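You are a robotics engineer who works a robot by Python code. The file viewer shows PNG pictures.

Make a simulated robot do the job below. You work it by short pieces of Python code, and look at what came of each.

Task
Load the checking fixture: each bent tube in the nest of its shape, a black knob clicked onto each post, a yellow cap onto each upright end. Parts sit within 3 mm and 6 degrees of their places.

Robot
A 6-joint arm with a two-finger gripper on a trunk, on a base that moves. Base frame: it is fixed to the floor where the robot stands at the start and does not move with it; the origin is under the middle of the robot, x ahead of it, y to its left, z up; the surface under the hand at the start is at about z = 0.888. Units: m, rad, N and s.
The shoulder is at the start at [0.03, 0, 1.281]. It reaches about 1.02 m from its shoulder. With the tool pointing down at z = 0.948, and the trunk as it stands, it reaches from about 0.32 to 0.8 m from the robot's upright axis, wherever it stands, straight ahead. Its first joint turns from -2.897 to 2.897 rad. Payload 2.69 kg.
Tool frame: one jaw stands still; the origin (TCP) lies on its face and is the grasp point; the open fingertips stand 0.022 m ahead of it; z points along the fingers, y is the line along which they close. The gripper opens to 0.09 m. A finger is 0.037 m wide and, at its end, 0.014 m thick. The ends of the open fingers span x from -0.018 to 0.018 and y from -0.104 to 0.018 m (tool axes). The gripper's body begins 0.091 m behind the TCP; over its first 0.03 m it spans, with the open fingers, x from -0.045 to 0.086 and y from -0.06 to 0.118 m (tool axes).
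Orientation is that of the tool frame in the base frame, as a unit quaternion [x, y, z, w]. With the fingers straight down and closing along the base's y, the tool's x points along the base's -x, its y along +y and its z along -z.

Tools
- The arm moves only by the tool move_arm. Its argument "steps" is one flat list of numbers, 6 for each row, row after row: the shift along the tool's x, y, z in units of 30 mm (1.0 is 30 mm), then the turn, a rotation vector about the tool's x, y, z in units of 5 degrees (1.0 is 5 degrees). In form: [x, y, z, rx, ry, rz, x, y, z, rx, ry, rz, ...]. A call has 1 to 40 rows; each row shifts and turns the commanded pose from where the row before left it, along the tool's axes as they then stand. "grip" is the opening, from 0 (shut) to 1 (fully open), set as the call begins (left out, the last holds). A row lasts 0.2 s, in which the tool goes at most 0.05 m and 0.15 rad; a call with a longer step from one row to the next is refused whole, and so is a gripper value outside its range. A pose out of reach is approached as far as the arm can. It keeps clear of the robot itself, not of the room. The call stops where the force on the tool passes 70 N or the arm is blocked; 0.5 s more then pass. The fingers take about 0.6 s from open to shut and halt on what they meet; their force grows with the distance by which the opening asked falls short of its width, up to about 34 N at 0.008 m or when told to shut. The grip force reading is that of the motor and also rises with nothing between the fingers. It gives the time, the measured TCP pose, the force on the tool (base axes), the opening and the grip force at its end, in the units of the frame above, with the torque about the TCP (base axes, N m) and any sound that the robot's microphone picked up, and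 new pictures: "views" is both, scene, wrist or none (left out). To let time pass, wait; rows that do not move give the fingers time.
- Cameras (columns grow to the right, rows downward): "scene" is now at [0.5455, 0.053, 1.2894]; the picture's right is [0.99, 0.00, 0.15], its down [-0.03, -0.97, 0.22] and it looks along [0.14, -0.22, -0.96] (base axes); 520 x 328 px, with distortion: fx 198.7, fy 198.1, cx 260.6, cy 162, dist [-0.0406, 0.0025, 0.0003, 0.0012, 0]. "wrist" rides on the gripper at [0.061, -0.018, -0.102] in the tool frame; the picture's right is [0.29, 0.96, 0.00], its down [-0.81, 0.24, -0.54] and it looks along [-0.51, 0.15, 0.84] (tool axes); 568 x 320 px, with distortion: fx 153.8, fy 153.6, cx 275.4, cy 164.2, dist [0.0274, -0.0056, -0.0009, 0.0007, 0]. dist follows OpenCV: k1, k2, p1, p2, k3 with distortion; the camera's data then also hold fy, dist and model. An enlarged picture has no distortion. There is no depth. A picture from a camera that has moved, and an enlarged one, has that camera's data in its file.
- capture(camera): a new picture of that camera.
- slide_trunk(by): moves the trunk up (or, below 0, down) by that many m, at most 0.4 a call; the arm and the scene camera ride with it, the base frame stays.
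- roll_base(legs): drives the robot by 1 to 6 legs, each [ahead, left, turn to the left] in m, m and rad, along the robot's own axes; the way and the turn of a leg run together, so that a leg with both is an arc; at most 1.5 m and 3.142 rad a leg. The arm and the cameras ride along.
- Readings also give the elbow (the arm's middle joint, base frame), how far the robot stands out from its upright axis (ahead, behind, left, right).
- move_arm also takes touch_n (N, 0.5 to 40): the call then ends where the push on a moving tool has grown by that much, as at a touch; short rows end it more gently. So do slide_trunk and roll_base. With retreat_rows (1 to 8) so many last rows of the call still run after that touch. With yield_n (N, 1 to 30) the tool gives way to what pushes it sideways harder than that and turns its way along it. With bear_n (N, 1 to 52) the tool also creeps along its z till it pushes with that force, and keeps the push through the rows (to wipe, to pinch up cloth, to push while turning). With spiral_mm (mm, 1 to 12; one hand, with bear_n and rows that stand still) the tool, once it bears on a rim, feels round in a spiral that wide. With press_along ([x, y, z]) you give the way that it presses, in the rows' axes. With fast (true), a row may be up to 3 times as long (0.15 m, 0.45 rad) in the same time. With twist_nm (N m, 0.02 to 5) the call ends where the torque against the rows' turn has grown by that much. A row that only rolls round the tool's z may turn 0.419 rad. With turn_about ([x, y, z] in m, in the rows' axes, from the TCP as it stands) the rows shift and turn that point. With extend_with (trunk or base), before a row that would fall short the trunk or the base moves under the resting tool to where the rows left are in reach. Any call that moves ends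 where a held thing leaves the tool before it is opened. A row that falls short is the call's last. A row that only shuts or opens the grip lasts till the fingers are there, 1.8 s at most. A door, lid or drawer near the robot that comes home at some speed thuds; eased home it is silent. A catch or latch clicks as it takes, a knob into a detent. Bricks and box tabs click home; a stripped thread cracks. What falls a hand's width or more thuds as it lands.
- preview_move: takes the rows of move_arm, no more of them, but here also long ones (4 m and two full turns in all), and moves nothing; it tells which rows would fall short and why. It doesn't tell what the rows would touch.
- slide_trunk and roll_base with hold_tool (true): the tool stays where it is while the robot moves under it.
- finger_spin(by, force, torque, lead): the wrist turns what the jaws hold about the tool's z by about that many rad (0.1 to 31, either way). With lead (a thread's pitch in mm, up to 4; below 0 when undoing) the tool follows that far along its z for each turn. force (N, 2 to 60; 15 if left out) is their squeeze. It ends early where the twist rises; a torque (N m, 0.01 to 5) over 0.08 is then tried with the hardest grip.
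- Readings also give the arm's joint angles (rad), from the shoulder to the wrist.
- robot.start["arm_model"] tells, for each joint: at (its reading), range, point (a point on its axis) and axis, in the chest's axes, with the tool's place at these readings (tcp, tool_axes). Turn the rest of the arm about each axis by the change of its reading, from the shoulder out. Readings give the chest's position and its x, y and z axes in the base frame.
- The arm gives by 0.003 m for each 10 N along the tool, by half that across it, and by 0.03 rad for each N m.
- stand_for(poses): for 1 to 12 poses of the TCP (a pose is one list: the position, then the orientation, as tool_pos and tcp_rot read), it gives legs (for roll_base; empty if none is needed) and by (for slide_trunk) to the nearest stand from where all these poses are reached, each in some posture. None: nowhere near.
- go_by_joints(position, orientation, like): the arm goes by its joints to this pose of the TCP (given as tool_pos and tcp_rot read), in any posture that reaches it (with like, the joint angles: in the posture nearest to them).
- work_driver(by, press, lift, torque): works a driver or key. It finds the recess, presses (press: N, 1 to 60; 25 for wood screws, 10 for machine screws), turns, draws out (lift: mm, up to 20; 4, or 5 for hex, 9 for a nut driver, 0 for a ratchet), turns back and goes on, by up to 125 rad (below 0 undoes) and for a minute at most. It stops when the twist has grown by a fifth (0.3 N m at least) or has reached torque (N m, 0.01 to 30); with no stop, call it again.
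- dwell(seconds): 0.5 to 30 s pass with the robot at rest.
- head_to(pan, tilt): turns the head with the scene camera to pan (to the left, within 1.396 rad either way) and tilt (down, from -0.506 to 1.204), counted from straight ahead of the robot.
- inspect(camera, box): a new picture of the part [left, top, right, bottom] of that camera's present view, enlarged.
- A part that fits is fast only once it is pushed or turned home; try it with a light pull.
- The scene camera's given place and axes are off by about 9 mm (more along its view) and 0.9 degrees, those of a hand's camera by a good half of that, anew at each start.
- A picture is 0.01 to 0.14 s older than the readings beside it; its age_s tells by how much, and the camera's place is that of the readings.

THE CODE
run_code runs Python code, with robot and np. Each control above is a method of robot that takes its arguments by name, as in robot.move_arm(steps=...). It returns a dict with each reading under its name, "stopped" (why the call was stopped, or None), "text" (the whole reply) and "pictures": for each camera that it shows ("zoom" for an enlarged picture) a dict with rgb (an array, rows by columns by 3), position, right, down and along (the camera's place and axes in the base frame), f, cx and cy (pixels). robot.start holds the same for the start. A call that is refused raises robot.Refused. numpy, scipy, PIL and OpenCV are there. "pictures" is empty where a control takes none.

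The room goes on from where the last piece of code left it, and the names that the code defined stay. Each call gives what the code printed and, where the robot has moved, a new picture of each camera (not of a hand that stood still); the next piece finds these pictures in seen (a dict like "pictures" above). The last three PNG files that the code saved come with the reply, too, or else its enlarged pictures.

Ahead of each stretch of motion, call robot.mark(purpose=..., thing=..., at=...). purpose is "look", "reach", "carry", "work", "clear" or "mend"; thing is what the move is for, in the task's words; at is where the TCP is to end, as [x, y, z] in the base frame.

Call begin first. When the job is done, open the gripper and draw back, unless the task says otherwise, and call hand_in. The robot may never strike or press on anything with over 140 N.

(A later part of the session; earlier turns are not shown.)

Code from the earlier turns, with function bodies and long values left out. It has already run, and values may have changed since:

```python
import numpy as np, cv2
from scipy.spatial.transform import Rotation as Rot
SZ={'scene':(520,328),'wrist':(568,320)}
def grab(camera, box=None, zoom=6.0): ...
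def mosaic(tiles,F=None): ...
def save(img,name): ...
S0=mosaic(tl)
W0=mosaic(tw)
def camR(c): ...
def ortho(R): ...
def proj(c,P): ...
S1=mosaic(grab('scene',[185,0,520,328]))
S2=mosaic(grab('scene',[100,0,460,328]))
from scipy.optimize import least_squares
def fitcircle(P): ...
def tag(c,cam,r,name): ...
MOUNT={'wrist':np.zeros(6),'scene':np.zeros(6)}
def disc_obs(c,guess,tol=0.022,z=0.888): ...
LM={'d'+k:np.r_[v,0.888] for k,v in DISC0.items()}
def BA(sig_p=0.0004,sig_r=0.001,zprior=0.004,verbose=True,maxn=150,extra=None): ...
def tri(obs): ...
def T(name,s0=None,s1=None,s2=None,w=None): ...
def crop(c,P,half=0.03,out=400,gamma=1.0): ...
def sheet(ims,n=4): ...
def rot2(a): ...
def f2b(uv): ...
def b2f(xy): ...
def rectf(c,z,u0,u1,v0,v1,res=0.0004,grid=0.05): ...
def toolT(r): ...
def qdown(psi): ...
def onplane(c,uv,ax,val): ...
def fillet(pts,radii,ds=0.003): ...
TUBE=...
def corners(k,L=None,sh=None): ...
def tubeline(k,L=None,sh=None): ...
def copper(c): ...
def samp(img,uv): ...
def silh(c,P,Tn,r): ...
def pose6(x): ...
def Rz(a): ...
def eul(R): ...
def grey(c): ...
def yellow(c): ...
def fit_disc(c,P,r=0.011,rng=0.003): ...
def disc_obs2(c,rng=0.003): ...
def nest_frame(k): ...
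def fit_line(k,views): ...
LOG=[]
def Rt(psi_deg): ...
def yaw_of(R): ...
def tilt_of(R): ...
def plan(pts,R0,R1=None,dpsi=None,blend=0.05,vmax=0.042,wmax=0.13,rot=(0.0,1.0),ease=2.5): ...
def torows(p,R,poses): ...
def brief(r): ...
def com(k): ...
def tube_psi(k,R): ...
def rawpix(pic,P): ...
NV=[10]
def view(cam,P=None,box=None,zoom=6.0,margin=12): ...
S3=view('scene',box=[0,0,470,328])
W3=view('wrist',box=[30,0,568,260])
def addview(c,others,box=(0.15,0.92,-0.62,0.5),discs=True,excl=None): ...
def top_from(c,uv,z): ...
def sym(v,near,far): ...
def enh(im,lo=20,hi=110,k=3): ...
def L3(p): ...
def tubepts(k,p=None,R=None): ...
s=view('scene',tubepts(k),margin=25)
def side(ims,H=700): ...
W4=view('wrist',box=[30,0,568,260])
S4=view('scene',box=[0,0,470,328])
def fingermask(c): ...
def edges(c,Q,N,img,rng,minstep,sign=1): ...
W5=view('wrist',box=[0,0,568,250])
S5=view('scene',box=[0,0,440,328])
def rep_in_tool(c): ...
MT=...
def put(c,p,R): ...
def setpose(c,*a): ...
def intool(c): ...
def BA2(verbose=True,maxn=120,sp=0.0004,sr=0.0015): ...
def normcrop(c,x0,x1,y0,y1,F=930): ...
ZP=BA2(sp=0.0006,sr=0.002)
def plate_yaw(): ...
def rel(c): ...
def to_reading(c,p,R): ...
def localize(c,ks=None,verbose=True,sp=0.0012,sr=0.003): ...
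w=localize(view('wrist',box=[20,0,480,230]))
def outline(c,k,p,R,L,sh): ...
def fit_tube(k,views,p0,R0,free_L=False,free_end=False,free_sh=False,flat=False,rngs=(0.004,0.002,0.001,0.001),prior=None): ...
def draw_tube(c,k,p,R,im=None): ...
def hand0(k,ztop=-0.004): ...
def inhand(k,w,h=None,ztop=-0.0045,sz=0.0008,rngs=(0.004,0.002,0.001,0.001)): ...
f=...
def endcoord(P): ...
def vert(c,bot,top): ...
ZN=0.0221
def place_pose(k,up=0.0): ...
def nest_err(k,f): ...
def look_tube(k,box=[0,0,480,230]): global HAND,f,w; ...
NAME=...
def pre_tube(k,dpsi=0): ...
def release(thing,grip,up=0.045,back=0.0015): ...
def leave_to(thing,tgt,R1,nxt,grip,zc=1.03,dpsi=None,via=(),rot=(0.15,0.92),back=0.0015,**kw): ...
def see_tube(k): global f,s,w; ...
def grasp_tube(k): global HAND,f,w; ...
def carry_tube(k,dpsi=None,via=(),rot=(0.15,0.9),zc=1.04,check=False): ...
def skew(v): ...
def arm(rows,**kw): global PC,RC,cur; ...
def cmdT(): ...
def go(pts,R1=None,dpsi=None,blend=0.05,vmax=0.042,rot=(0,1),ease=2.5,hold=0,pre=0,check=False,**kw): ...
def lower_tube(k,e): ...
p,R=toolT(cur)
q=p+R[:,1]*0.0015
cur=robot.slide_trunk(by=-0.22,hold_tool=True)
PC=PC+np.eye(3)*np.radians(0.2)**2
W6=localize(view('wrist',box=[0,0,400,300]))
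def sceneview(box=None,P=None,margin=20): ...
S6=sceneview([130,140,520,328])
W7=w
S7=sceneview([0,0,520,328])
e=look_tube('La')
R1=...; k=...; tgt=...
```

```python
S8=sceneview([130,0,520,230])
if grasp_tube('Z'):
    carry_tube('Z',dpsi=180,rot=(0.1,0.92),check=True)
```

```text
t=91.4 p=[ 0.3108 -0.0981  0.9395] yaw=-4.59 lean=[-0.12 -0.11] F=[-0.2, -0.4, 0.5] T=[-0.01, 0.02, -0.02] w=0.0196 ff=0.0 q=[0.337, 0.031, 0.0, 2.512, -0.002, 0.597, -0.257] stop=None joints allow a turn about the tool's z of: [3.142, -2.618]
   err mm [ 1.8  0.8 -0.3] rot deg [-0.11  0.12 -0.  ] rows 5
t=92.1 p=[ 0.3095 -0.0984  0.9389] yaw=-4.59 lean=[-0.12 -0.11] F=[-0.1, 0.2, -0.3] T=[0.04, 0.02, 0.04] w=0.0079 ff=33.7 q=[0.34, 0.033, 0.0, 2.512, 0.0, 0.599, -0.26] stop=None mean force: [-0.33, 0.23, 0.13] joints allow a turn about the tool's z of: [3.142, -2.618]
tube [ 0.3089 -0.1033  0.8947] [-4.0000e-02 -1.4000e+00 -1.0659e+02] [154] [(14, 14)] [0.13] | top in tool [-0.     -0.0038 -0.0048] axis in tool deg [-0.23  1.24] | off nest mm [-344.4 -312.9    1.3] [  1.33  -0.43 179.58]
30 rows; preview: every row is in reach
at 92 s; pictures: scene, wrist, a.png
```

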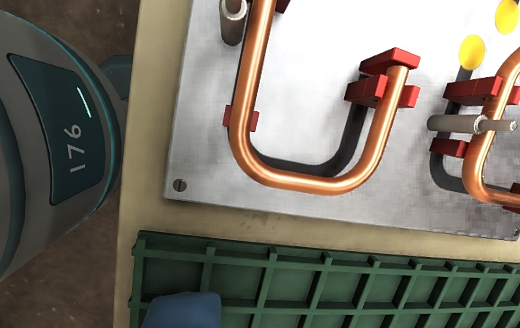

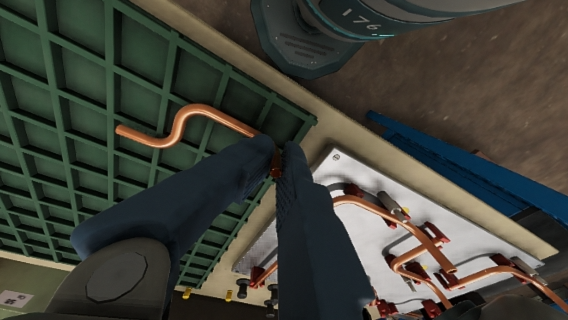

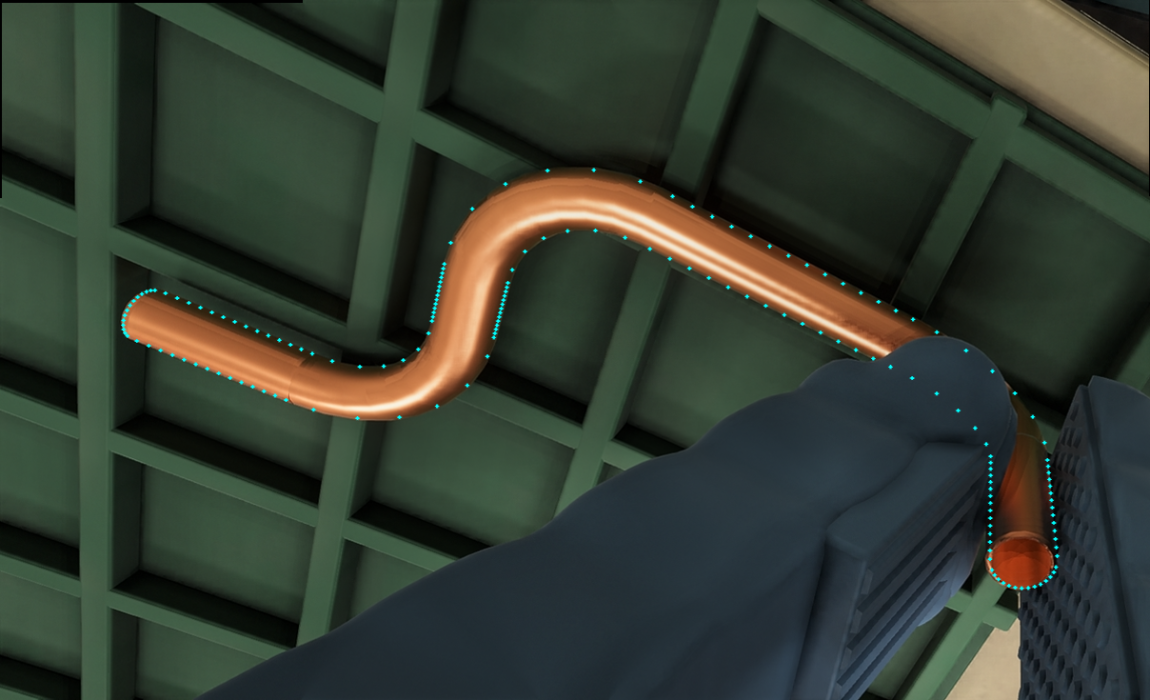

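```python
e=carry_tube('Z',dpsi=180,rot=(0.1,0.92))
W9=w; S9=sceneview([0,0,520,328])
if f['ok'] and np.abs(e[:3]).max()<4 and min(e[3:])>9:
    lower_tube('Z',e); e=look_tube('Z',box=[0,0,568,260])
```

```text
t=99.3 p=[0.6557 0.2055 0.9737] yaw=175.53 lean=[-0.04 -1.03] F=[-0.3, -0.4, -0.7] T=[-0.01, 0.0, 0.01] w=0.0079 ff=34.0 q=[-0.323, 0.726, 0.0, 1.288, -0.019, 1.131, -2.731] stop=None joints allow a turn about the tool's z of: [5.76, -0.175]
   err mm [2.7 0.  0.9] rot deg [ 0.19 -0.28 -0.3 ] rows 30
localized [-1.9 -1.4  0.  -0.4  0.7 -0.7] +- [0.1 0.1 0.1 0.4 0.8 0.4] n 114 50 med px 0.17
tube [0.6541 0.2082 0.9294] [ 0.33  0.23 73.38] [126] [(14, 9)] [0.16] | top in tool [ 0.0003 -0.0042 -0.0048] axis in tool deg [0.38 0.9 ] | off nest mm [ 0.8 -1.4 36. ] [-0.13  0.38 -0.44]
   fork1 lat -1.4 | end lat -2.2 toward stop -0.7 | heights 13.8 13.5 13.7
t=100.5 p=[0.653  0.207  0.9592] yaw=176.10 lean=[-0.14 -0.8 ] F=[-0.1, 0.0, 0.9] T=[0.15, -0.04, 0.02] w=0.0079 ff=33.4 q=[-0.325, 0.738, 0.0, 1.304, -0.014, 1.101, -2.744] stop=None joints allow a turn about the tool's z of: [5.76, -0.175]
localized [-0.1 -1.5  0.4 -0.8  0.7  0.2] +- [0.1 0.1 0.1 0.3 0.8 0.3] n 118 61 med px 0.19
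tube [0.6535 0.2099 0.9155] [ 4.000e-02 -6.000e-02  7.416e+01] [108] [(14, 0)] [0.1] | top in tool [ 0.0004 -0.0043 -0.0049] axis in tool deg [-0.1   0.93] | off nest mm [ 0.2  0.3 22.1] [0.07 0.02 0.34]
   fork1 lat 0.0 | end lat 0.7 toward stop 0.0 | heights 0.0 0.1 0.2
at 100 s; pictures: scene, wrist, a.png
```

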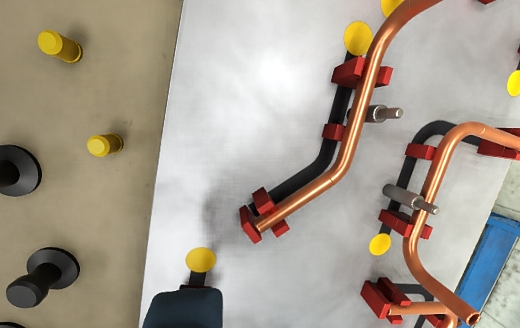

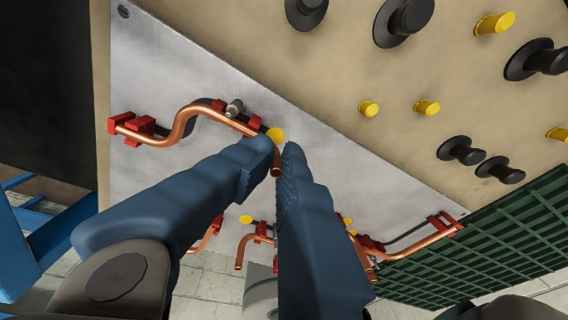

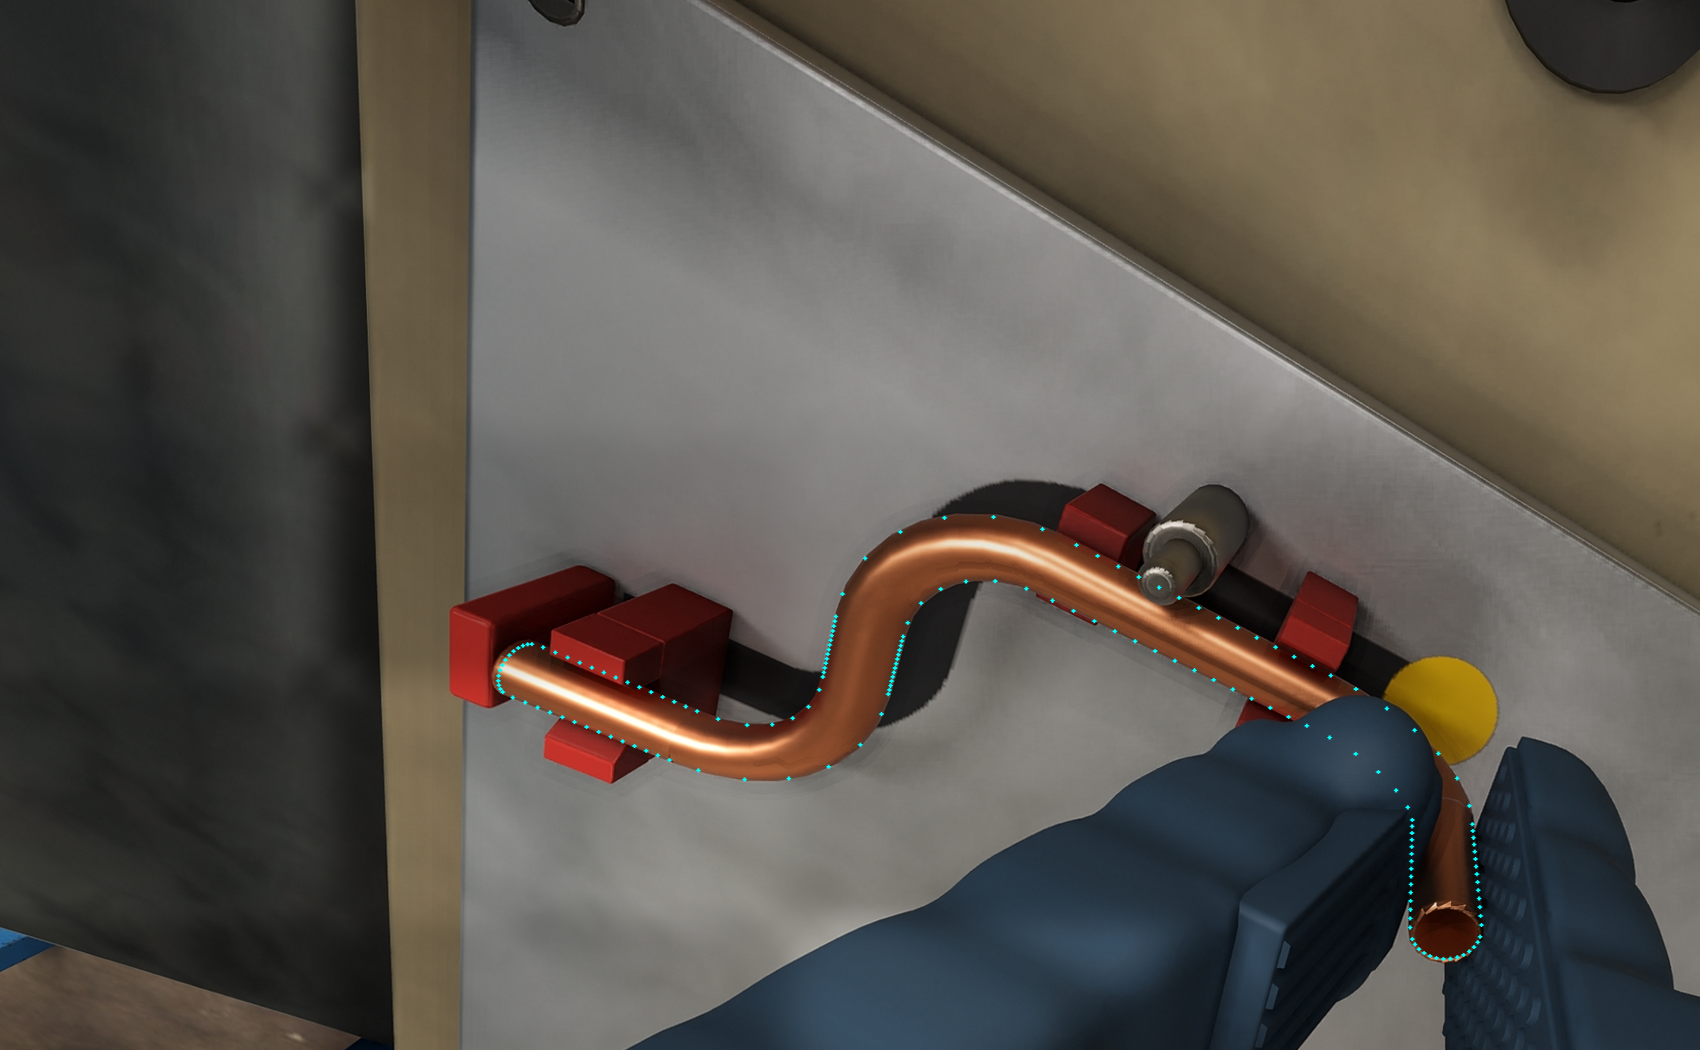

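```python
W10=w; S10=sceneview([0,0,520,328])
def localize_free(c,verbose=True):
    """scene picture: same refinement, on the camera's own pose"""
    m=MT['scene']; Rm=Rot.from_rotvec(m[3:]).as_matrix(); R=ortho(camR(c))@Rm.T; c['tR']=R; c['tp']=c['position']-R@m[:3]
    return localize(c,verbose=verbose,sp=0.0008,sr=0.002)
for c in (S6,S7,S8,S9,S10): localize_free(c)
KN={i:np.r_[xy,ZP-0.011] for i,xy in enumerate([(0.6718,-0.0961),(0.684,-0.020),(0.779,-0.011),(0.771,0.1318),(0.766,0.2100),(0.818,0.2715)],1)}
CP={i:np.r_[xy,ZP-0.011] for i,xy in enumerate([(0.7305,-0.2205),(0.7287,-0.1225),(0.7865,0.0548),(0.717,0.059),(0.7015,0.1185),(0.7635,0.3315)],1)}
save(sheet([crop(W10,KN[2]+[0,0,0.013],0.028,gamma=0.6),crop(W10,KN[3]+[0,0,0.013],0.028,gamma=0.6),crop(S7,KN[4]+[0,0,0.013],0.028,gamma=0.6),crop(W7,KN[4]+[0,0,0.013],0.028,gamma=0.6),
 crop(W10,CP[3]+[0,0,0.009],0.016),crop(W10,CP[4]+[0,0,0.009],0.016),crop(S7,CP[3]+[0,0,0.009],0.016),crop(W7,CP[2]+[0,0,0.009],0.016)]),'a.png')
```

```text
localized [ 1.   0.6  0.   0.3 -0.1 -0. ] +- [0.1 0.1 0.2 0.8 0.6 0.4] n 91 73 med px 0.31
localized [ 0.2  0.6  0.1 -0.3  0.1  0.7] +- [0.  0.  0.  0.3 0.3 0.1] n 209 83 med px 0.51
localized [ 0.1  1.1  0.1  0.6  1.6 -0.9] +- [0.1 0.1 0.2 1.1 0.8 0.4] n 128 50 med px 0.45
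localized [ 0.6  0.9  0.1 -0.2 -0.7  0.3] +- [0.  0.1 0.  0.3 0.2 0.2] n 231 87 med px 0.35
localized [ 0.7  1.   0.  -0.9  0.1  0.4] +- [0.  0.1 0.  0.3 0.2 0.2] n 211 79 med px 0.36
at 100 s; pictures: a.png
```

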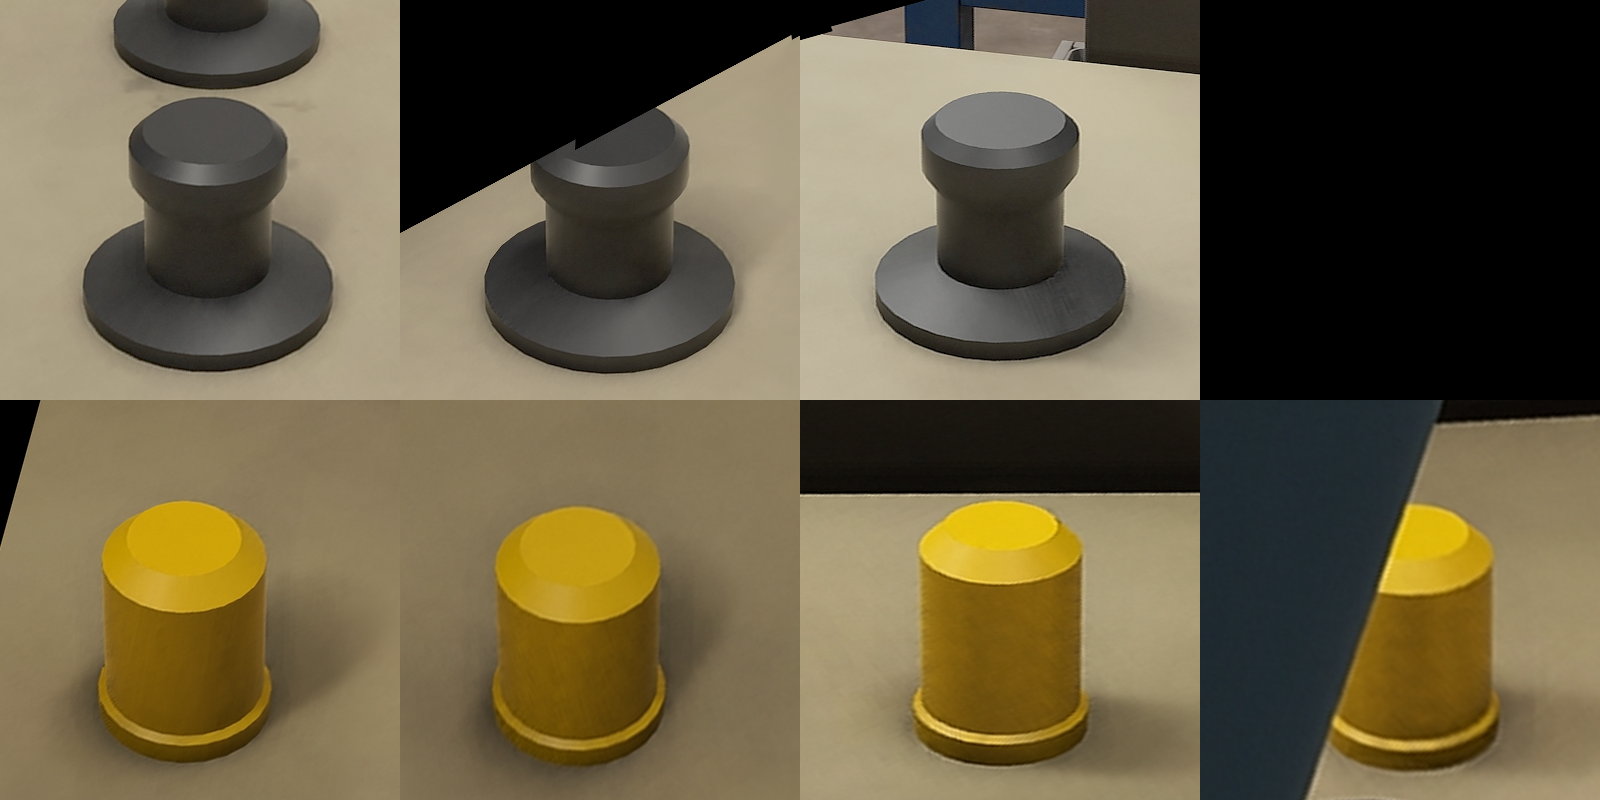

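```python
PROF={'knob':np.array([(17.4,0),(17.4,2.8),(8.8,5.5),(8.8,18),(10.8,21),(10.8,27),(9,29)])/1000,
      'cap':np.array([(7,0),(7,1.6),(6.4,1.9),(6.4,16.5),(4.5,18.5)])/1000,
      'post':np.array([(5.2,0),(5.2,27),(2.8,27.8),(2.8,39),(1.7,40.3)])/1000}
def lab(c):
    if 'lab' not in c: c['lab']=cv2.GaussianBlur(np.log(c['rgb'].astype(np.float32)+15),(0,0),0.7)
    return c['lab']
def edges3(c,Q,N,rng,minstep=0.06):
    img=lab(c); uv=proj(c,Q); nn=proj(c,Q+N*0.0002)-uv; pm=np.linalg.norm(nn,axis=1)*5; nn/=np.linalg.norm(nn,axis=1)[:,None]
    ts=np.linspace(-rng,rng,41)*1000; X=ts[None,:,None]*pm[:,None,None]; h=1.2
    g=np.sqrt(sum((samp(img[...,i],uv[:,None]+nn[:,None]*(X-h))-samp(img[...,i],uv[:,None]+nn[:,None]*(X+h)))**2 for i in range(3)))
    bad=np.isnan(g).any(1); g=np.nan_to_num(g); gw=g*np.exp(-0.5*(ts/(rng*900))**2); j=gw.argmax(1); gm=g[np.arange(len(j)),j]
    w_=np.clip(g-0.6*gm[:,None],0,None)*(abs(np.arange(41)[None]-j[:,None])*(ts[1]-ts[0])*pm[:,None]<=3.0); t=(w_*ts).sum(1)/(w_.sum(1)+1e-12)
    e=uv+nn*(t*pm)[:,None]; ok=(~bad)&(gm>minstep)&(j>0)&(j<40)
    if 'blk' not in c: c['blk']=cv2.dilate((c['rgb'].max(2)==0).astype(np.uint8),np.ones((9,9),np.uint8)).astype(np.float32)
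    ok&=np.nan_to_num(samp(c['blk'],e),nan=1)<0.5
    return e,nn,pm,ok
NA=40
def rev_points(c,p,R,prof):
    o=(c['position']-p)@R; a=np.linspace(0,2*np.pi,NA,endpoint=False); Q=[];Tn=[]
    for r,z in prof: Q.append(np.c_[r*np.cos(a),r*np.sin(a),z+0*a]); Tn.append(np.c_[-np.sin(a),np.cos(a),0*a])
    D=np.hypot(o[0],o[1]); a0=np.arctan2(o[1],o[0])
    for (r0,z0),(r1,z1) in zip(prof[:-1],prof[1:]):
        sl=(r1-r0)/max(z1-z0,1e-5); cs=(r0+sl*(o[2]-z0))/D; s=np.linspace(0.12,0.88,8)
        for sg in (1,-1):
            b=a0+sg*np.arccos(np.clip(cs,-1,1)); e=np.array([np.cos(b),np.sin(b),0]); A=e*r0+[0,0,z0]; B=e*r1+[0,0,z1]
            Q.append(A+(B-A)*s[:,None]); Tn.append(np.tile((B-A)/np.linalg.norm(B-A),(8,1))*(1 if abs(cs)<1 and z1-z0>0.004 else np.nan))
    Q=np.vstack(Q); Tn=np.vstack(Tn); return Q,Tn,o
def rev_vis(Q,o,prof,creases):
    zs=np.arange(prof[0,1]+1e-4,prof[-1,1],0.00025); rz=np.interp(zs,prof[:,1],prof[:,0])
    t=(zs[None]-Q[:,2:3])/(o[2]-Q[:,2:3]); X=Q[:,0:1]+t*(o[0]-Q[:,0:1]); Y=Q[:,1:2]+t*(o[1]-Q[:,1:2]); ins=np.hypot(X,Y)<rz[None]-0.00006
    front=(ins&(t>0)).any(1); behind=(ins&(t<0)).any(1); idx=np.arange(len(Q))//NA
    sil=~front&~behind; cr=~front&np.isin(idx,creases)&(idx<len(prof))
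    return sil,cr
CRE={'knob':[1,5,6],'cap':[3,4],'post':[4]}
def fit_rev(kind,views,p0,R0=np.eye(3),free_prof=False,sz=0.0003,stilt=1e-5,rngs=(0.003,0.0015,0.0007,0.0005),prior=None,silonly=2,mask=True,zmin=None,sxy=0.02):
    pf=PROF[kind]; x=np.r_[np.zeros(5),pf.ravel() if free_prof else []]; xi=x.copy()
    def un(x): return p0+x[:3],Rot.from_rotvec(np.r_[x[3:5],0]).as_matrix()@R0,(x[5:].reshape(-1,2) if free_prof else pf)
    sig=np.r_[sxy,sxy,sz,stilt,stilt,np.r_[0.002,1e-6,[0.002]*(pf.size-2)] if free_prof else []]
    for it,rng in enumerate(rngs):
        p,R,pr=un(x); E=[]
        for c in views:
            Q,Tn,o=rev_points(c,p,R,pr); sil,cr=rev_vis(Q,o,pr,CRE[kind]); use=(sil|(cr&(it>=silonly)))&~np.isnan(Tn[:,0])
            if zmin is not None: use&=Q[:,2]>=zmin
            idx=np.where(use)[0]; q=Q[idx]@R.T+p; d=q-c['position']; N=np.cross(Tn[idx]@R.T,d); N/=np.linalg.norm(N,axis=1,keepdims=True)
            e,nn,pm,ok=edges3(c,q,N,rng); ok&=d@c['along']>0.02
            if mask: ok&=(np.nan_to_num(samp(fingermask(c),e),nan=1)<0.5)
            E.append((idx[ok],e[ok],nn[ok],pm[ok]))
        def res(x,raw=False):
            p,R,pr=un(x); o=[((proj(c,rev_points(c,p,R,pr)[0][idx]@R.T+p)-e)*nn).sum(1)/pm for c,(idx,e,nn,pm) in zip(views,E)]
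            if raw: return o
            o=np.concatenate(o)/(rng*200); return np.r_[np.sign(o)*np.sqrt(np.log1p(o**2)),(x-xi)/sig,prior(p,R) if prior else []]
        s=least_squares(res,x,x_scale=1e-3); x=s.x
    o=res(x,True); p,R,pr=un(x); sd=np.sqrt(np.diag(np.linalg.pinv(s.jac.T@s.jac)))
    return dict(p=p,R=R,prof=pr,n=[len(a) for a in o],med=[round(float(np.median(abs(a))),2) if len(a) else None for a in o],sd=sd[:5])
def draw_rev(c,kind,p,R=np.eye(3),im=None,col=(0,255,255)):
    im=c['rgb'].copy() if im is None else im; Q,Tn,o=rev_points(c,p,R,PROF[kind]); sil,cr=rev_vis(Q,o,PROF[kind],CRE[kind])
    for u in proj(c,Q[(sil|cr)&~np.isnan(Tn[:,0])]@R.T+p):
        if abs(u).max()<1e4: cv2.circle(im,(int(u[0]*8),int(u[1]*8)),8,col,-1,cv2.LINE_AA,3)
    return im
def sees(c,P,m=15):
    if (P-c['position'])@c['along']<0.03: return False
    u=proj(c,P); H,W=c['rgb'].shape[:2]
    return m<u[0]<W-m and m<u[1]<H-m and fingermask(c)[int(u[1]),int(u[0])]<0.5
ALL=[S0,S1,S2,W0,S3,W3,S4,W4,S5,W5,W6,S6,W7,S7,S8,W9,S9,W10,S10]
for kind,D,ids in (('knob',KN,(2,4)),('cap',CP,(4,5))):
    prs=[]
    for i in ids:
        vs_=[c for c in ALL if sees(c,D[i]+[0,0,0.012],40)]
        f=fit_rev(kind,vs_,D[i],free_prof=True,sz=0.003,rngs=(0.003,0.002,0.001,0.0007,0.0005)); print(kind,i,f['p'].round(4),(f['prof']*1000).round(1).tolist(),f['med']); prs.append(f['prof'])
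    PROF[kind]=np.mean(prs,0)
```

```text
knob 2 [ 0.683  -0.0198  0.8792] [[18.0, -0.0], [17.9, 2.8], [7.4, 9.0], [10.9, 22.5], [11.1, 24.0], [10.2, 28.8], [9.4, 29.2]] [0.13, 0.12, 0.15, 0.09, 0.09, 0.08, 0.11, 0.13, 0.13, 0.09, 0.08]
knob 4 [0.7727 0.1317 0.8791] [[18.0, -0.0], [18.0, 2.8], [8.7, 7.7], [9.0, 20.6], [10.9, 21.3], [11.0, 25.9], [9.0, 28.0]] [0.07, 0.08, 0.1, 0.11, 0.07, 0.1, 0.13, 0.06, 0.09]
cap 4 [0.7189 0.0585 0.881 ] [[7.2, 0.0], [6.5, 1.7], [6.3, 6.0], [6.4, 13.9], [4.5, 16.1]] [0.06, 0.05, 0.06, 0.04, 0.07, 0.17, 0.07, 0.1, 0.11, 0.07, 0.1, 0.1]
cap 5 [0.7042 0.1185 0.8809] [[7.1, 0.0], [6.3, 2.2], [6.4, 3.6], [6.4, 14.0], [4.5, 16.2]] [0.08, 0.06, 0.09, 0.08, 0.06, 0.11, 0.08, 0.12, 0.04, 0.08, 0.06]
at 100 s; pictures: none, as the robot has not moved
```

```python
def fit_prof(kind,views,p0,mk,t0,sig,rngs=(0.002,0.0012,0.0008,0.0005,0.0005)):
    x=np.r_[np.zeros(3),np.array(t0)/1000]; xi=x.copy(); sg=np.r_[0.01,0.01,0.003,np.array(sig)/1000]
    for it,rng in enumerate(rngs):
        p=p0+x[:3]; pr=mk(x[3:]); E=[]
        for c in views:
            Q,Tn,o=rev_points(c,p,np.eye(3),pr); sil,cr=rev_vis(Q,o,pr,CRE[kind]+([2] if it>=2 else [])); use=(sil|(cr&(it>=1)))&~np.isnan(Tn[:,0])
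            idx=np.where(use)[0]; q=Q[idx]+p; N=np.cross(Tn[idx],q-c['position']); N/=np.linalg.norm(N,axis=1,keepdims=True)
            e,nn,pm,ok=edges3(c,q,N,rng); ok&=(np.nan_to_num(samp(fingermask(c),e),nan=1)<0.5); E.append((idx[ok],e[ok],nn[ok],pm[ok]))
        def res(x):
            p=p0+x[:3]; pr=mk(x[3:]); o=np.concatenate([((proj(c,rev_points(c,p,np.eye(3),pr)[0][idx]+p)-e)*nn).sum(1)/pm for c,(idx,e,nn,pm) in zip(views,E)])/(rng*300)
            return np.r_[np.sign(o)*np.sqrt(np.log1p(o**2)),(x-xi)/sg]
        x=least_squares(res,x,x_scale=1e-3).x
    return p0+x[:3],x[3:]
mkk=lambda t:np.array([(t[0],0),(t[0],t[1]),(t[2],t[3]),(t[2],t[4]),(t[5],t[6]),(t[5],t[7]),(t[8],t[9])])
mkc=lambda t:np.array([(t[0],0),(t[0],t[1]),(t[2],t[1]+0.0003),(t[2],t[3]),(t[4],t[5])])
mkp=lambda t:np.array([(t[0],0),(t[0],t[1]),(t[2],t[1]+0.0008),(t[2],t[3]),(t[4],t[5])])
KN[2]=np.array([0.683,-0.0198,0.880]); KN[4]=np.array([0.7727,0.1317,0.880]); CP[4]=np.array([0.7189,0.0585,0.881]); CP[5]=np.array([0.7042,0.1185,0.881])
ims=[]
for kind,D,ids,mk,t0 in (('knob',KN,(2,4),mkk,[17.9,2.8,9,6,17.5,11,20.5,26,9,28]),('cap',CP,(4,5),mkc,[7.1,1.6,6.4,14,4.5,16.2])):
    ts=[]
    for i in ids:
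        vs_=[c for c in ALL if sees(c,D[i]+[0,0,0.012],40)]
        D[i],t=fit_prof(kind,vs_,D[i],mk,t0,[0.5]*len(t0)); ts.append(t); print(kind,i,D[i].round(4),(t*1000).round(1))
    PROF[kind]=mk(np.mean(ts,0))
for c,kind,P in ((W10,'knob',KN[2]),(S7,'knob',KN[4]),(W10,'knob',KN[4]),(W10,'cap',CP[4]),(S7,'cap',CP[4]),(S10,'cap',CP[5])):
    v=crop(c,P+[0,0,0.013 if kind=='knob' else 0.008],0.025 if kind=='knob' else 0.015,out=500,gamma=0.7); ims.append(draw_rev(v,kind,P))
save(sheet(ims,3),'a.png')
```

```text
knob 2 [ 0.683  -0.0198  0.8791] [17.9  2.8  8.9  5.9 19.4 10.9 20.9 25.9  9.  27.9]
knob 4 [0.7727 0.1317 0.8791] [18.   2.8  8.8  5.7 18.7 10.9 21.  25.9  9.  27.9]
cap 4 [0.7189 0.0585 0.8809] [ 7.1  0.3  6.4 14.   4.5 16.2]
cap 5 [0.7041 0.1185 0.8809] [ 7.1  0.3  6.4 14.   4.5 16.2]
at 100 s; pictures: a.png
```

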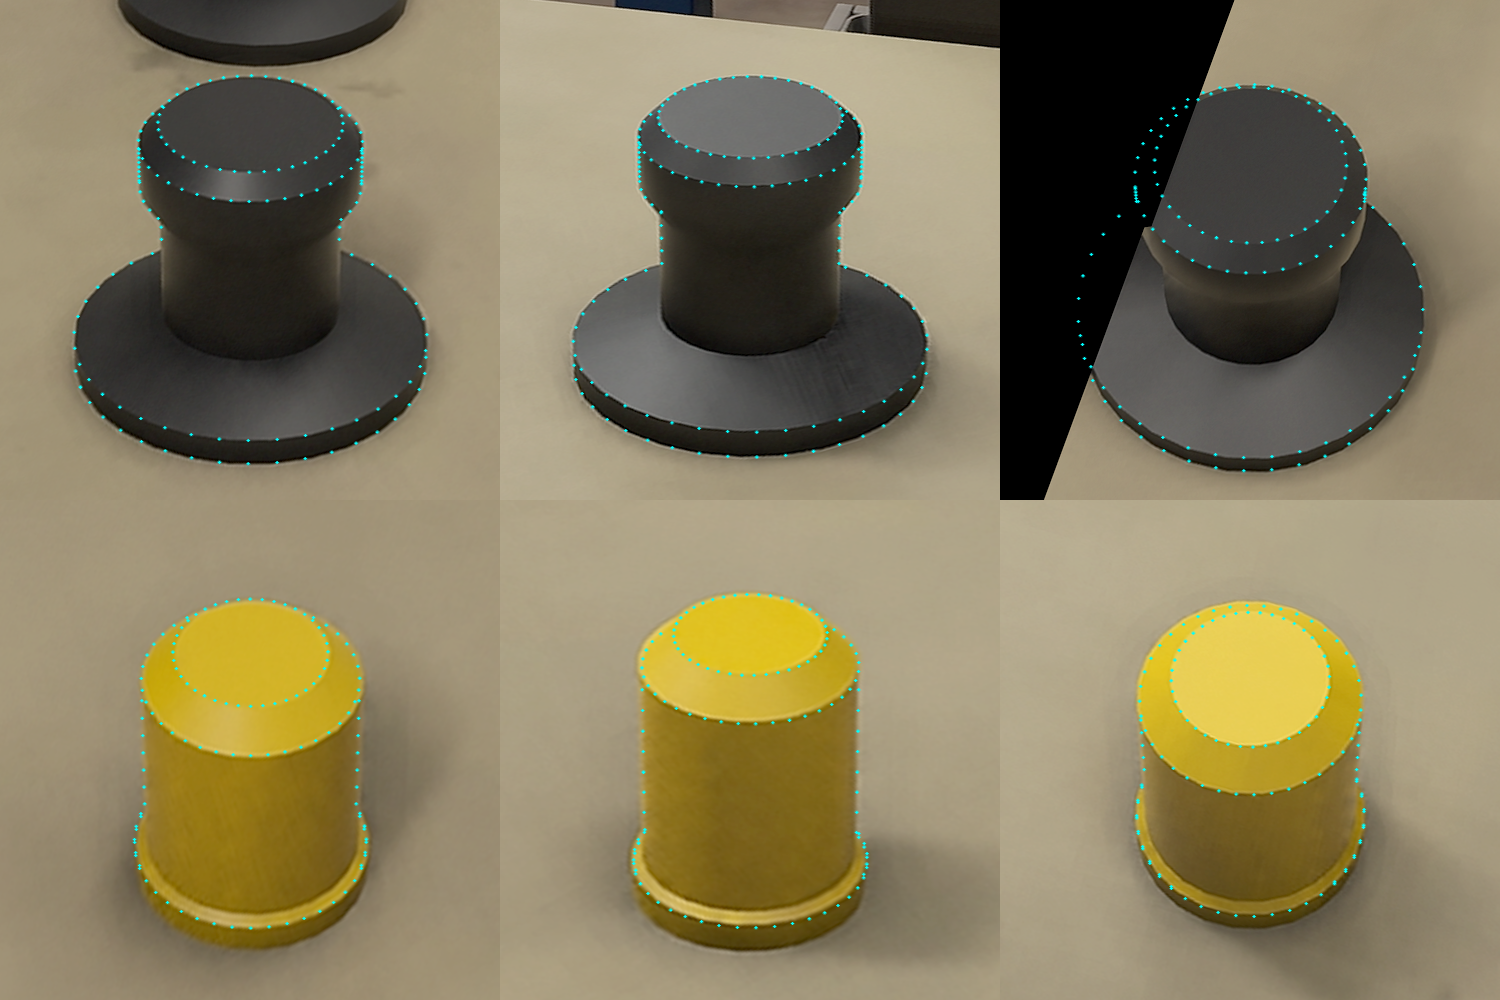

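```python
ZTAB=0.8791
PROF['cap']=np.array([(7.1,0),(7.1,1.9),(6.4,2.4),(6.4,15.8),(4.5,18.0)])/1000; CRE['cap']=[1,3,4]
for kind,D in (('knob',KN),('cap',CP)):
    for i in D:
        D[i][2]=ZTAB; vs_=[c for c in ALL if sees(c,D[i]+[0,0,0.012],30)]
        f=fit_rev(kind,vs_,D[i],rngs=(0.005,0.003,0.0015,0.0007,0.0005)); D[i]=f['p']; print(kind,i,f['p'].round(4),b2f(f['p']).round(3),f['med'])
px={'U':((311,755),(289,766),(34,1382),(1876,82)),'La':((772,921),(636,933),(464,1560),(1577,460)),'V':((930,550),(841,567),(671,1166),(1783,686)),'Lb':((803,327),(738,353),(583,986),(1950,651)),'Z':((1392,70),None,(1059,800),(1892,1014)),'Lc':(None,None,(446,525),(2403,629))}
POST={}
for k in px:
    P=T('post'+k,*px[k]); POST[k]=np.r_[P[:2],ZP]
ims=[]; ts=[]
for k in POST:
    vs_=[c for c in ALL if sees(c,POST[k]+[0,0,0.036],30)]
    P,t=fit_prof('post',vs_,POST[k],mkp,[5.1,27,2.8,39,1.7,40.3],[0.3,1,0.3,1,0.3,1],rngs=(0.0012,0.0008,0.0005,0.0005)); ts.append(t)
    q,Q=nest_frame(k); print(k,P.round(4),(t*1000).round(1),'in nest',(((P-q)@Q)*1000).round(2),len(vs_)); POST[k]=np.r_[P[:2],ZP]
```

```text
knob 1 [ 0.6704 -0.0957  0.8791] [0.362 0.042] [0.07, 0.05, 0.08, 0.1, 0.04, 0.04, 0.27, 0.16, 0.05]
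knob 2 [ 0.683  -0.0198  0.8791] [0.353 0.118] [0.06, 0.05, 0.12, 0.07, 0.04, 0.03, 0.09, 0.14, 0.12, 0.09, 0.06, 0.05]
knob 3 [ 0.7778 -0.0111  0.8791] [0.442 0.153] [0.07, 0.07, 0.11, 0.06, 0.02, 0.12, 0.14, 0.12, 0.09]
knob 4 [0.7727 0.1317 0.8791] [0.397 0.288] [0.08, 0.09, 0.1, 0.11, 0.06, 0.1, 0.13, 0.07, 0.1]
knob 5 [0.7669 0.21   0.8793] [0.37  0.362] [0.05, 0.09, 0.09, 0.15, 0.12, 0.06, 0.08, 0.16, 0.03, 0.05]
knob 6 [0.8226 0.2735 0.8793] [0.406 0.438] [0.1, 0.05, 0.22, 0.28, 0.05]
cap 1 [ 0.7295 -0.2199  0.8791] [ 0.454 -0.061] [0.06, 0.11, 0.08, 0.07, 0.08, 0.05, 0.11, 0.4]
cap 2 [ 0.7287 -0.1233  0.8791] [0.426 0.031] [0.07, 0.06, 0.09, 0.06, 0.04, 0.28, 0.06]
cap 3 [0.7882 0.0541 0.879 ] [0.434 0.218] [0.09, 0.11, 0.12, 0.11, 0.16, 0.09, 0.07]
cap 4 [0.7189 0.0585 0.8791] [0.366 0.203] [0.05, 0.06, 0.07, 0.05, 0.1, 0.21, 0.12, 0.09, 0.12, 0.05, 0.11, 0.08]
cap 5 [0.7041 0.1185 0.8791] [0.335 0.257] [0.08, 0.06, 0.08, 0.08, 0.07, 0.12, 0.09, 0.11, 0.05, 0.08, 0.05]
cap 6 [0.761  0.3284 0.8791] [0.331 0.474] [0.1, 0.06, 0.08, 0.15, 0.13]
postU [0.347  0.0433 0.933 ] [0.8, 1.2, 0.3, 1.0]
postLa [ 0.478  -0.0105  0.9344] [0.6, 0.7, 0.5, 0.4]
postV [0.5336 0.1089 0.9339] [0.7, 0.5, 0.3, 0.6]
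postLb [0.4984 0.1716 0.9329] [0.5, 0.9, 1.0, 0.7]
postZ [0.6796 0.2555 0.9317] [1.8, 1.1, 0.3]
postLc [0.4321 0.3522 0.934 ] [0.1, 0.1]
U [0.3477 0.0433 0.8934] [ 5.4 27.1  3.  40.1  2.4 41.5] in nest [ 4.982e+01 -1.204e+01 -4.000e-02] 6
La [ 0.4779 -0.0102  0.8933] [ 5.5 27.1  3.  40.2  1.9 41.4] in nest [ 49.93 -12.04  -0.15] 11
V [0.5334 0.109  0.8932] [ 5.5 27.2  3.  39.3  2.2 41.4] in nest [49.95 12.08 -0.23] 11
Lb [0.4984 0.1713 0.8932] [ 5.5 27.2  3.  40.   1.8 40.4] in nest [49.87 11.89 -0.24] 11
Z [0.6787 0.2542 0.8935] [ 5.4 27.   3.  39.6  1.9 40.7] in nest [ 49.95 -11.98   0.14] 8
Lc [0.4323 0.352  0.8932] [ 5.5 27.   3.  39.7  2.2 41.2] in nest [ 49.94 -11.96  -0.2 ] 4
at 100 s; pictures: none, as the robot has not moved
```

```python
for k in POST:
    q,Q=nest_frame(k); a=(POST[k]-q)@Q; POST[k]=q+Q@np.array([0.04993,np.sign(a[1])*0.012,0])
PROF['post']=mkp(np.array([5.5,27.1,3,39.8,2.0,41.0])/1000)
v3=intool(W3)
print('moving outer',[tuple((onplane(v3,np.array(u,float)*2,0,0.0185)[1:]*1000).round()) for u in [(600,368),(565,385),(525,400),(480,430),(410,475),(350,510),(250,570),(130,665),(50,745)]])
print('fixed outer',[tuple((onplane(v3,np.array(u,float)*2,0,0.0185)[1:]*1000).round()) for u in [(790,428),(820,480),(840,545),(878,556),(905,630),(975,775)]])
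def hand_pts(wd):
    P=[]
    for z in np.arange(0.024,-0.091,-0.004):
        yo=np.interp(-z,[-0.024,-0.01,0.02,0.03,0.09],[0.012,0.018,0.02,0.03,0.035])
        yi=-np.interp(-z,[-0.024,-0.005,0.03,0.09],[wd,wd,wd+0.005,0.03]); ym=-np.interp(-z,[-0.024,-0.01,0.0,0.04,0.09],[wd+0.02,wd+0.03,wd+0.032,wd*0.5+0.065,0.095])
        for a,b in ((0,yo),(ym,yi)):
            for y in np.linspace(a,b,8): P+=[(0.02,y,z),(-0.02,y,z)]
            for x in np.linspace(-0.02,0.02,8): P+=[(x,a,z),(x,b,z)]
    for z in (-0.091,-0.12,-0.16,-0.22):
        for x in np.linspace(-0.07,0.095,14):
            for y in np.linspace(-0.095,0.16,18): P.append((x,y,z))
    return np.array(P)
def obstacles(skip=()):
    O_=[(LM['d'+k][:2],0.0072,ZP+ZN+0.053,'up'+k) for k in TUBE]+[(POST[k][:2],0.011,ZP+0.056,'post'+k) for k in POST]
    O_+=[(KN[i][:2],0.011,ZTAB+0.028,'knob%d'%i) for i in KN]+[(KN[i][:2],0.018,ZTAB+0.005,'knob%d'%i) for i in KN]+[(CP[i][:2],0.007,ZTAB+0.018,'cap%d'%i) for i in CP]
    for k in TUBE:
        q,Q=nest_frame(k); P,_=tubeline(k); O_+=[(p[:2],0.013,ZP+0.027,'nest') for p in (P[20::4]@Q.T+q)]
    return [o for o in O_ if o[3] not in skip]
def clearance(p,psi,wd,skip=()):
    W=hand_pts(wd)@Rt(psi).T+p; best=(1,'')
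    for c,r,zt,n in obstacles(skip):
        if np.linalg.norm(c-p[:2])>0.22: continue
        d=np.hypot(np.maximum(np.linalg.norm(W[:,:2]-c,axis=1)-r,0),np.maximum(W[:,2]-zt,0)).min()
        if d<best[0]: best=(d,n)
    F=b2f(W)
    for n,u0,u1,v0,v1,zt in (('box',0.325,0.7,0.553,0.9,1.145),('blue',-0.14,0.7,0.553,0.9,0.975),('plate',-0.008,0.302,-0.009,0.49,ZP)):
        d=np.sqrt(np.maximum(np.maximum(u0-F[:,0],F[:,0]-u1),0)**2+np.maximum(np.maximum(v0-F[:,1],F[:,1]-v1),0)**2+np.maximum(W[:,2]-zt,0)**2).min()
        if d<best[0]: best=(d,n)
    return best
PS=np.arange(-106,180,15)
print('psi      ',' '.join('%4d'%a for a in PS))
def row(nm,c,r,z,wd,skip): print('%-9s'%nm,' '.join('%4d'%(1000*clearance(np.r_[c[:2],z]+Rt(a)[:,1]*r,a,wd,skip)[0]) for a in PS))
for i in KN: row('knob%d'%i,KN[i],0.012,ZTAB+0.031,0.034,('knob%d'%i,))
for k in POST: row('post'+k,POST[k],0.011,ZP+0.028+0.031,0.032,('post'+k,'nest'))
for i in CP: row('cap%d'%i,CP[i],0.0075,ZTAB+0.027,0.025,['cap%d'%i]+['knob%d'%j for j in KN])
for k in TUBE: row('up'+k,LM['d'+k],0.0065,ZP+ZN+0.049-0.015+0.027,0.023,('up'+k,))
```

```text
moving outer [(np.float64(-45.0), np.float64(21.0)), (np.float64(-49.0), np.float64(4.0)), (np.float64(-54.0), np.float64(-9.0)), (np.float64(-56.0), np.float64(-25.0)), (np.float64(-58.0), np.float64(-42.0)), (np.float64(-60.0), np.float64(-51.0)), (np.float64(-62.0), np.float64(-63.0)), (np.float64(-62.0), np.float64(-75.0)), (np.float64(-61.0), np.float64(-81.0))]
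fixed outer [(np.float64(8.0), np.float64(18.0)), (np.float64(12.0), np.float64(-8.0)), (np.float64(12.0), np.float64(-32.0)), (np.float64(20.0), np.float64(-32.0)), (np.float64(19.0), np.float64(-50.0)), (np.float64(20.0), np.float64(-72.0))]
psi       -106  -91  -76  -61  -46  -31  -16   -1   14   29   44   59   74   89  104  119  134  149  164  179
knob1       10    7    8   11   18   28   32   31   22   10    3    6    6    3   13   22   14    8   11   11
knob2        3    0    0    3    9    8   11   11    9   15   16   18   22   18   16   17   19   24   26   19
knob3       26   28   28   26   23   24   28   28   24   23   27   34   38   40   33   24   12    4    7    7
knob4        9   10   11    8   12   25   17   18   20   17   20   27   27   31   33   29   23   15   10   13
knob5       15   14   14    2    0    3   10    6    7   11   17   26   32   28   20   15   18   17   16   22
knob6       19    0    0    0    0    0    0    0    0    0    0   20   33   25   12    6    7   16   31    9
postU       22   17   10    7   10   12   11    7    9   16   22   25   23   17    9    0    0    0    0    0
postLa      22   17   10    7   10   12   11    7    9   16   22   25   23   17    9    0    0    0    0    0
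postV       19   26   22   16    8    0    0    0    0    0   10   17   24   25   21   16    9    7   11    7
postLb      24   25   21   16    9    7   11    7    5    7    5    7   19   26   22   16    8    0    0    0
postZ       23   17    5    0    0    0    0    0    8   16   22   26   22   17   10    7   10   12   11    7
postLc      22   17   10    7   10   12   11    7    9   16   22   25   23   17    9    0    0    0    0    0
cap1        65   70   66   61   57   57   60   63   61   57   57   60   65   69   66   57   46   38   36   39
cap2        65   69   66   57   46   38   36   39   37   37   44   55   65   70   66   61   57   57   60   63
cap3        13   14   11   13   24   34   40   42   29   33   30   30   35   36   33   30   30   35   40   43
cap4        16   13   13   16   23   22   23   27   28   27   20   11   13   14   11   13   24   16    5    5
cap5         0    0    0    0    0    2    5    5    3    1    1    4    8    4    1    1    3    7   12    1
cap6         0    0    0    0    0    0    0    0    0    0    0    0    4    0    0    0    0    0    0    0
upU         19   14    6    3    3    5    4    3    5   13   18   21   19   15   13   15   19   21   20   15
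upLa         2    0    0    3    3    2    0    0    5    8   11    7    2    0    0    0    0    0    0    0
upLc        19   14    6    3    3    5    4    3    5   13   18   21   19   15   13   15   19   21   20   15
upLb        19   21   18   13    5    3    4    4    3    3    7   14   19   20   18   14   13   16   20   21
upV          2    0    0    0    0    0    0    0    5   10    9    7    2    0    0    3    4    2    0    0
upZ         19   15   13   15   19   21   20   15   13   14   18   21   19   14    6    3    3    5    4    3
at 100 s; pictures: none, as the robot has not moved
```

```python
for r in LOG[::2]:
    p,R=toolT(r); so=r['stands out']; b=r['robot x, y, heading']; out=[]
    for nm,val,d,pp in (('ahead',so[0],[1,0,0],p[0]-b[0]),('left',so[2],[0,1,0],p[1]-b[1]),('right',so[3],[0,-1,0],-p[1]+b[1])):
        if val>0.275: t=R.T@np.array(d); out.append(f'{nm} tooldir {np.degrees(np.arctan2(t[1],t[0])):.0f} ext {val-pp:.3f}')
    print(p.round(2),round(yaw_of(R)),'q1',r['joint angles'][0],out)
```

```text
[ 0.58 -0.19  0.99] 4 q1 0.333 ['ahead tooldir -176 ext 0.059']
[ 0.5  -0.15  0.94] -23 q1 0.314 ['ahead tooldir 157 ext 0.098']
[0.53 0.06 0.99] 156 q1 -0.115 ['ahead tooldir -24 ext 0.086']
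[0.53 0.06 0.97] 155 q1 -0.115 ['ahead tooldir -25 ext 0.084']
[0.53 0.05 0.96] 156 q1 -0.11 ['ahead tooldir -24 ext 0.086']
[ 0.52 -0.18  0.94] 8 q1 0.361 ['ahead tooldir -172 ext 0.058']
[0.37 0.09 0.97] 3 q1 -0.258 ['ahead tooldir -177 ext 0.050']
[0.37 0.09 0.96] 3 q1 -0.26 ['ahead tooldir -177 ext 0.051']
[ 0.61 -0.38  0.94] -30 q1 0.588 ['ahead tooldir 150 ext 0.106', 'right tooldir -120 ext 0.063']
[0.5  0.22 0.97] -31 q1 -0.442 ['ahead tooldir 149 ext 0.107', 'left tooldir 59 ext 0.124']
[0.5  0.23 0.96] -31 q1 -0.443 ['ahead tooldir 149 ext 0.108', 'left tooldir 59 ext 0.123']
[ 0.38 -0.32  0.94] -2 q1 0.738 ['ahead tooldir 178 ext 0.061', 'right tooldir -92 ext 0.060']
[0.46 0.4  0.97] -2 q1 -0.75 ['ahead tooldir 178 ext 0.058', 'left tooldir 88 ext 0.118']
[0.45 0.4  1.02] -2 q1 -0.756 ['ahead tooldir 178 ext 0.059', 'left tooldir 88 ext 0.119']
[ 0.23 -0.29  0.94] 13 q1 0.974 ['ahead tooldir -167 ext 0.058', 'right tooldir -77 ext 0.062']
[0.5  0.04 0.97] 13 q1 -0.066 ['ahead tooldir -167 ext 0.046']
[0.5  0.04 0.96] 13 q1 -0.075 ['ahead tooldir -167 ext 0.046']
[ 0.31 -0.1   0.94] -5 q1 0.337 ['ahead tooldir 175 ext 0.065']
[0.66 0.21 0.97] 176 q1 -0.323 ['ahead tooldir -4 ext 0.086']
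at 100 s; pictures: none, as the robot has not moved
```

```python
GM=[np.zeros(3),np.eye(3)]   # map = GM * reading
def toolT(r):
    p,R=np.array(r['tool_pos'],float),Rot.from_quat(r['tcp_rot']).as_matrix(); return GM[0]+GM[1]@p,GM[1]@R
def view(cam,P=None,box=None,zoom=6.0,margin=12):
    W,H=SZ[cam]
    if box is None:
        pic=dict(robot.start['pictures'][cam]); pic['cam']=cam; put(pic,*toolT(cur))
        uv,d=rawpix(pic,P); ok=(d>0.02)&(uv[:,0]>-30)&(uv[:,0]<W+30)&(uv[:,1]>-30)&(uv[:,1]<H+30)
        if not ok.any(): return None
        uv=uv[ok]; box=[max(0,uv[:,0].min()-margin),max(0,uv[:,1].min()-margin),min(W,uv[:,0].max()+margin),min(H,uv[:,1].max()+margin)]
    NV[0]+=1; c=tag(mosaic(grab(cam,box,zoom)),cam,cur,cam[0].upper()+str(NV[0])); return put(c,*toolT(cur))
PART={'knob':dict(D=KN,H=0.028,r=0.0109,zb=0.031,gap=0.002,grip=0.38,name='black knob'),'cap':dict(D=CP,H=0.018,r=0.0064,zb=0.0268,gap=0.0017,grip=0.27,name='yellow cap')}
def pre_part(kind,i,psi):
    a=PART[kind]; R1=Rt(psi); return a['D'][i]+[0,0,a['H']+0.035]+R1[:,1]*(a['r']+a['gap']),R1
def crops(items,half,out=450,gamma=0.7):
    ims=[]
    for c,kind,p,R in items:
        v=crop(c,p+R[:,2]*PROF[kind][-1,1]/2,half,out,gamma); ims.append(draw_rev(v,kind,p,R))
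    return ims
def see_part(kind,i):
    global w,s,f
    a=PART[kind]; P=a['D'][i]; w=view('wrist',np.array([P,P+[0,0,a['H']]]),margin=28); s=view('scene',np.array([P,P+[0,0,0.01]]),margin=30)
    f=fit_rev(kind,[w],P,rngs=(0.005,0.003,0.0015,0.0007,0.0005),sz=0.0006)
    p,R=toolT(cur); b=(f['p']-p)@R
    print(kind,i,f['p'].round(4),f['n'],f['med'],'moved mm',((f['p']-P)*1000).round(1),'base in tool',b.round(4))
    save(np.hstack(crops([(c,kind,f['p'],np.eye(3)) for c in (w,s) if c],0.03 if kind=='knob' else 0.02)),'a.png')
    return f['n'][0]>50 and f['med'][0]<0.15 and np.linalg.norm(b[:2]-[0,-a['r']-a['gap']])<0.006
def leave_to(thing,tgt,R1,nxt,grip,zc=1.02,dpsi=None,via=(),rot=(0.15,0.92),back=0.0015,grip2=None,blend=0.03,check=False,**kw):
    p,R=cmdT(); q=p+R[:,1]*back
    if check: return go([np.r_[p[:2],zc]]+list(via)+[np.r_[tgt[:2],zc],tgt],R1,dpsi=dpsi,blend=blend,rot=rot,check=True)
    robot.mark(purpose='clear',thing=thing,at=L3(q))
    arm([0.]*6+torows(p,R,[(q,R)]),grip=grip)
    robot.mark(purpose='reach',thing=nxt,at=L3(tgt))
    p,R=cmdT()
    if grip2 is not None: kw['grip']=grip2
    return go([np.r_[p[:2],zc]]+list(via)+[np.r_[tgt[:2],zc],tgt],R1,dpsi=dpsi,blend=blend,rot=rot,**kw)
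tgt,R1=pre_part('knob',2,80)
print(clearance(toolT(cur)[0],176,0.034,('upZ','nest')))
leave_to(NAME['Z'],tgt,R1,'black knob',0.22,grip2=0.38,blend=[0.025,0.05])
print(see_part('knob',2))
```

```text
(np.float64(0.0), 'postZ')
t=101.6 p=[0.6525 0.2055 0.9585] yaw=176.10 lean=[-0.26 -0.91] F=[-0.9, -0.3, -0.1] T=[0.02, 0.02, -0.05] w=0.02 ff=0.0 q=[-0.323, 0.735, 0.0, 1.312, -0.016, 1.096, -2.742] stop=None joints allow a turn about the tool's z of: [5.76, -0.175]
t=106.3 p=[ 0.67   -0.0178  0.9412] yaw=79.77 lean=[ 0.16 -0.01] F=[1.0, 0.6, 0.2] T=[0.0, -0.03, -0.02] w=0.0339 ff=0.0 q=[0.028, 0.712, 0.0, 1.405, 0.0, 1.019, -1.424] stop=None joints allow a turn about the tool's z of: [4.363, -1.571]
   err mm [-0.3 -0.3 -0.9] rot deg [-0.01 -0.16 -0.23] rows 18
knob 2 [ 0.6839 -0.0194  0.8783] [120] [0.04] moved mm [ 0.9  0.4 -0.8] base in tool [-0.0009 -0.0138  0.0629]
True
at 106 s; pictures: scene, wrist, a.png
```

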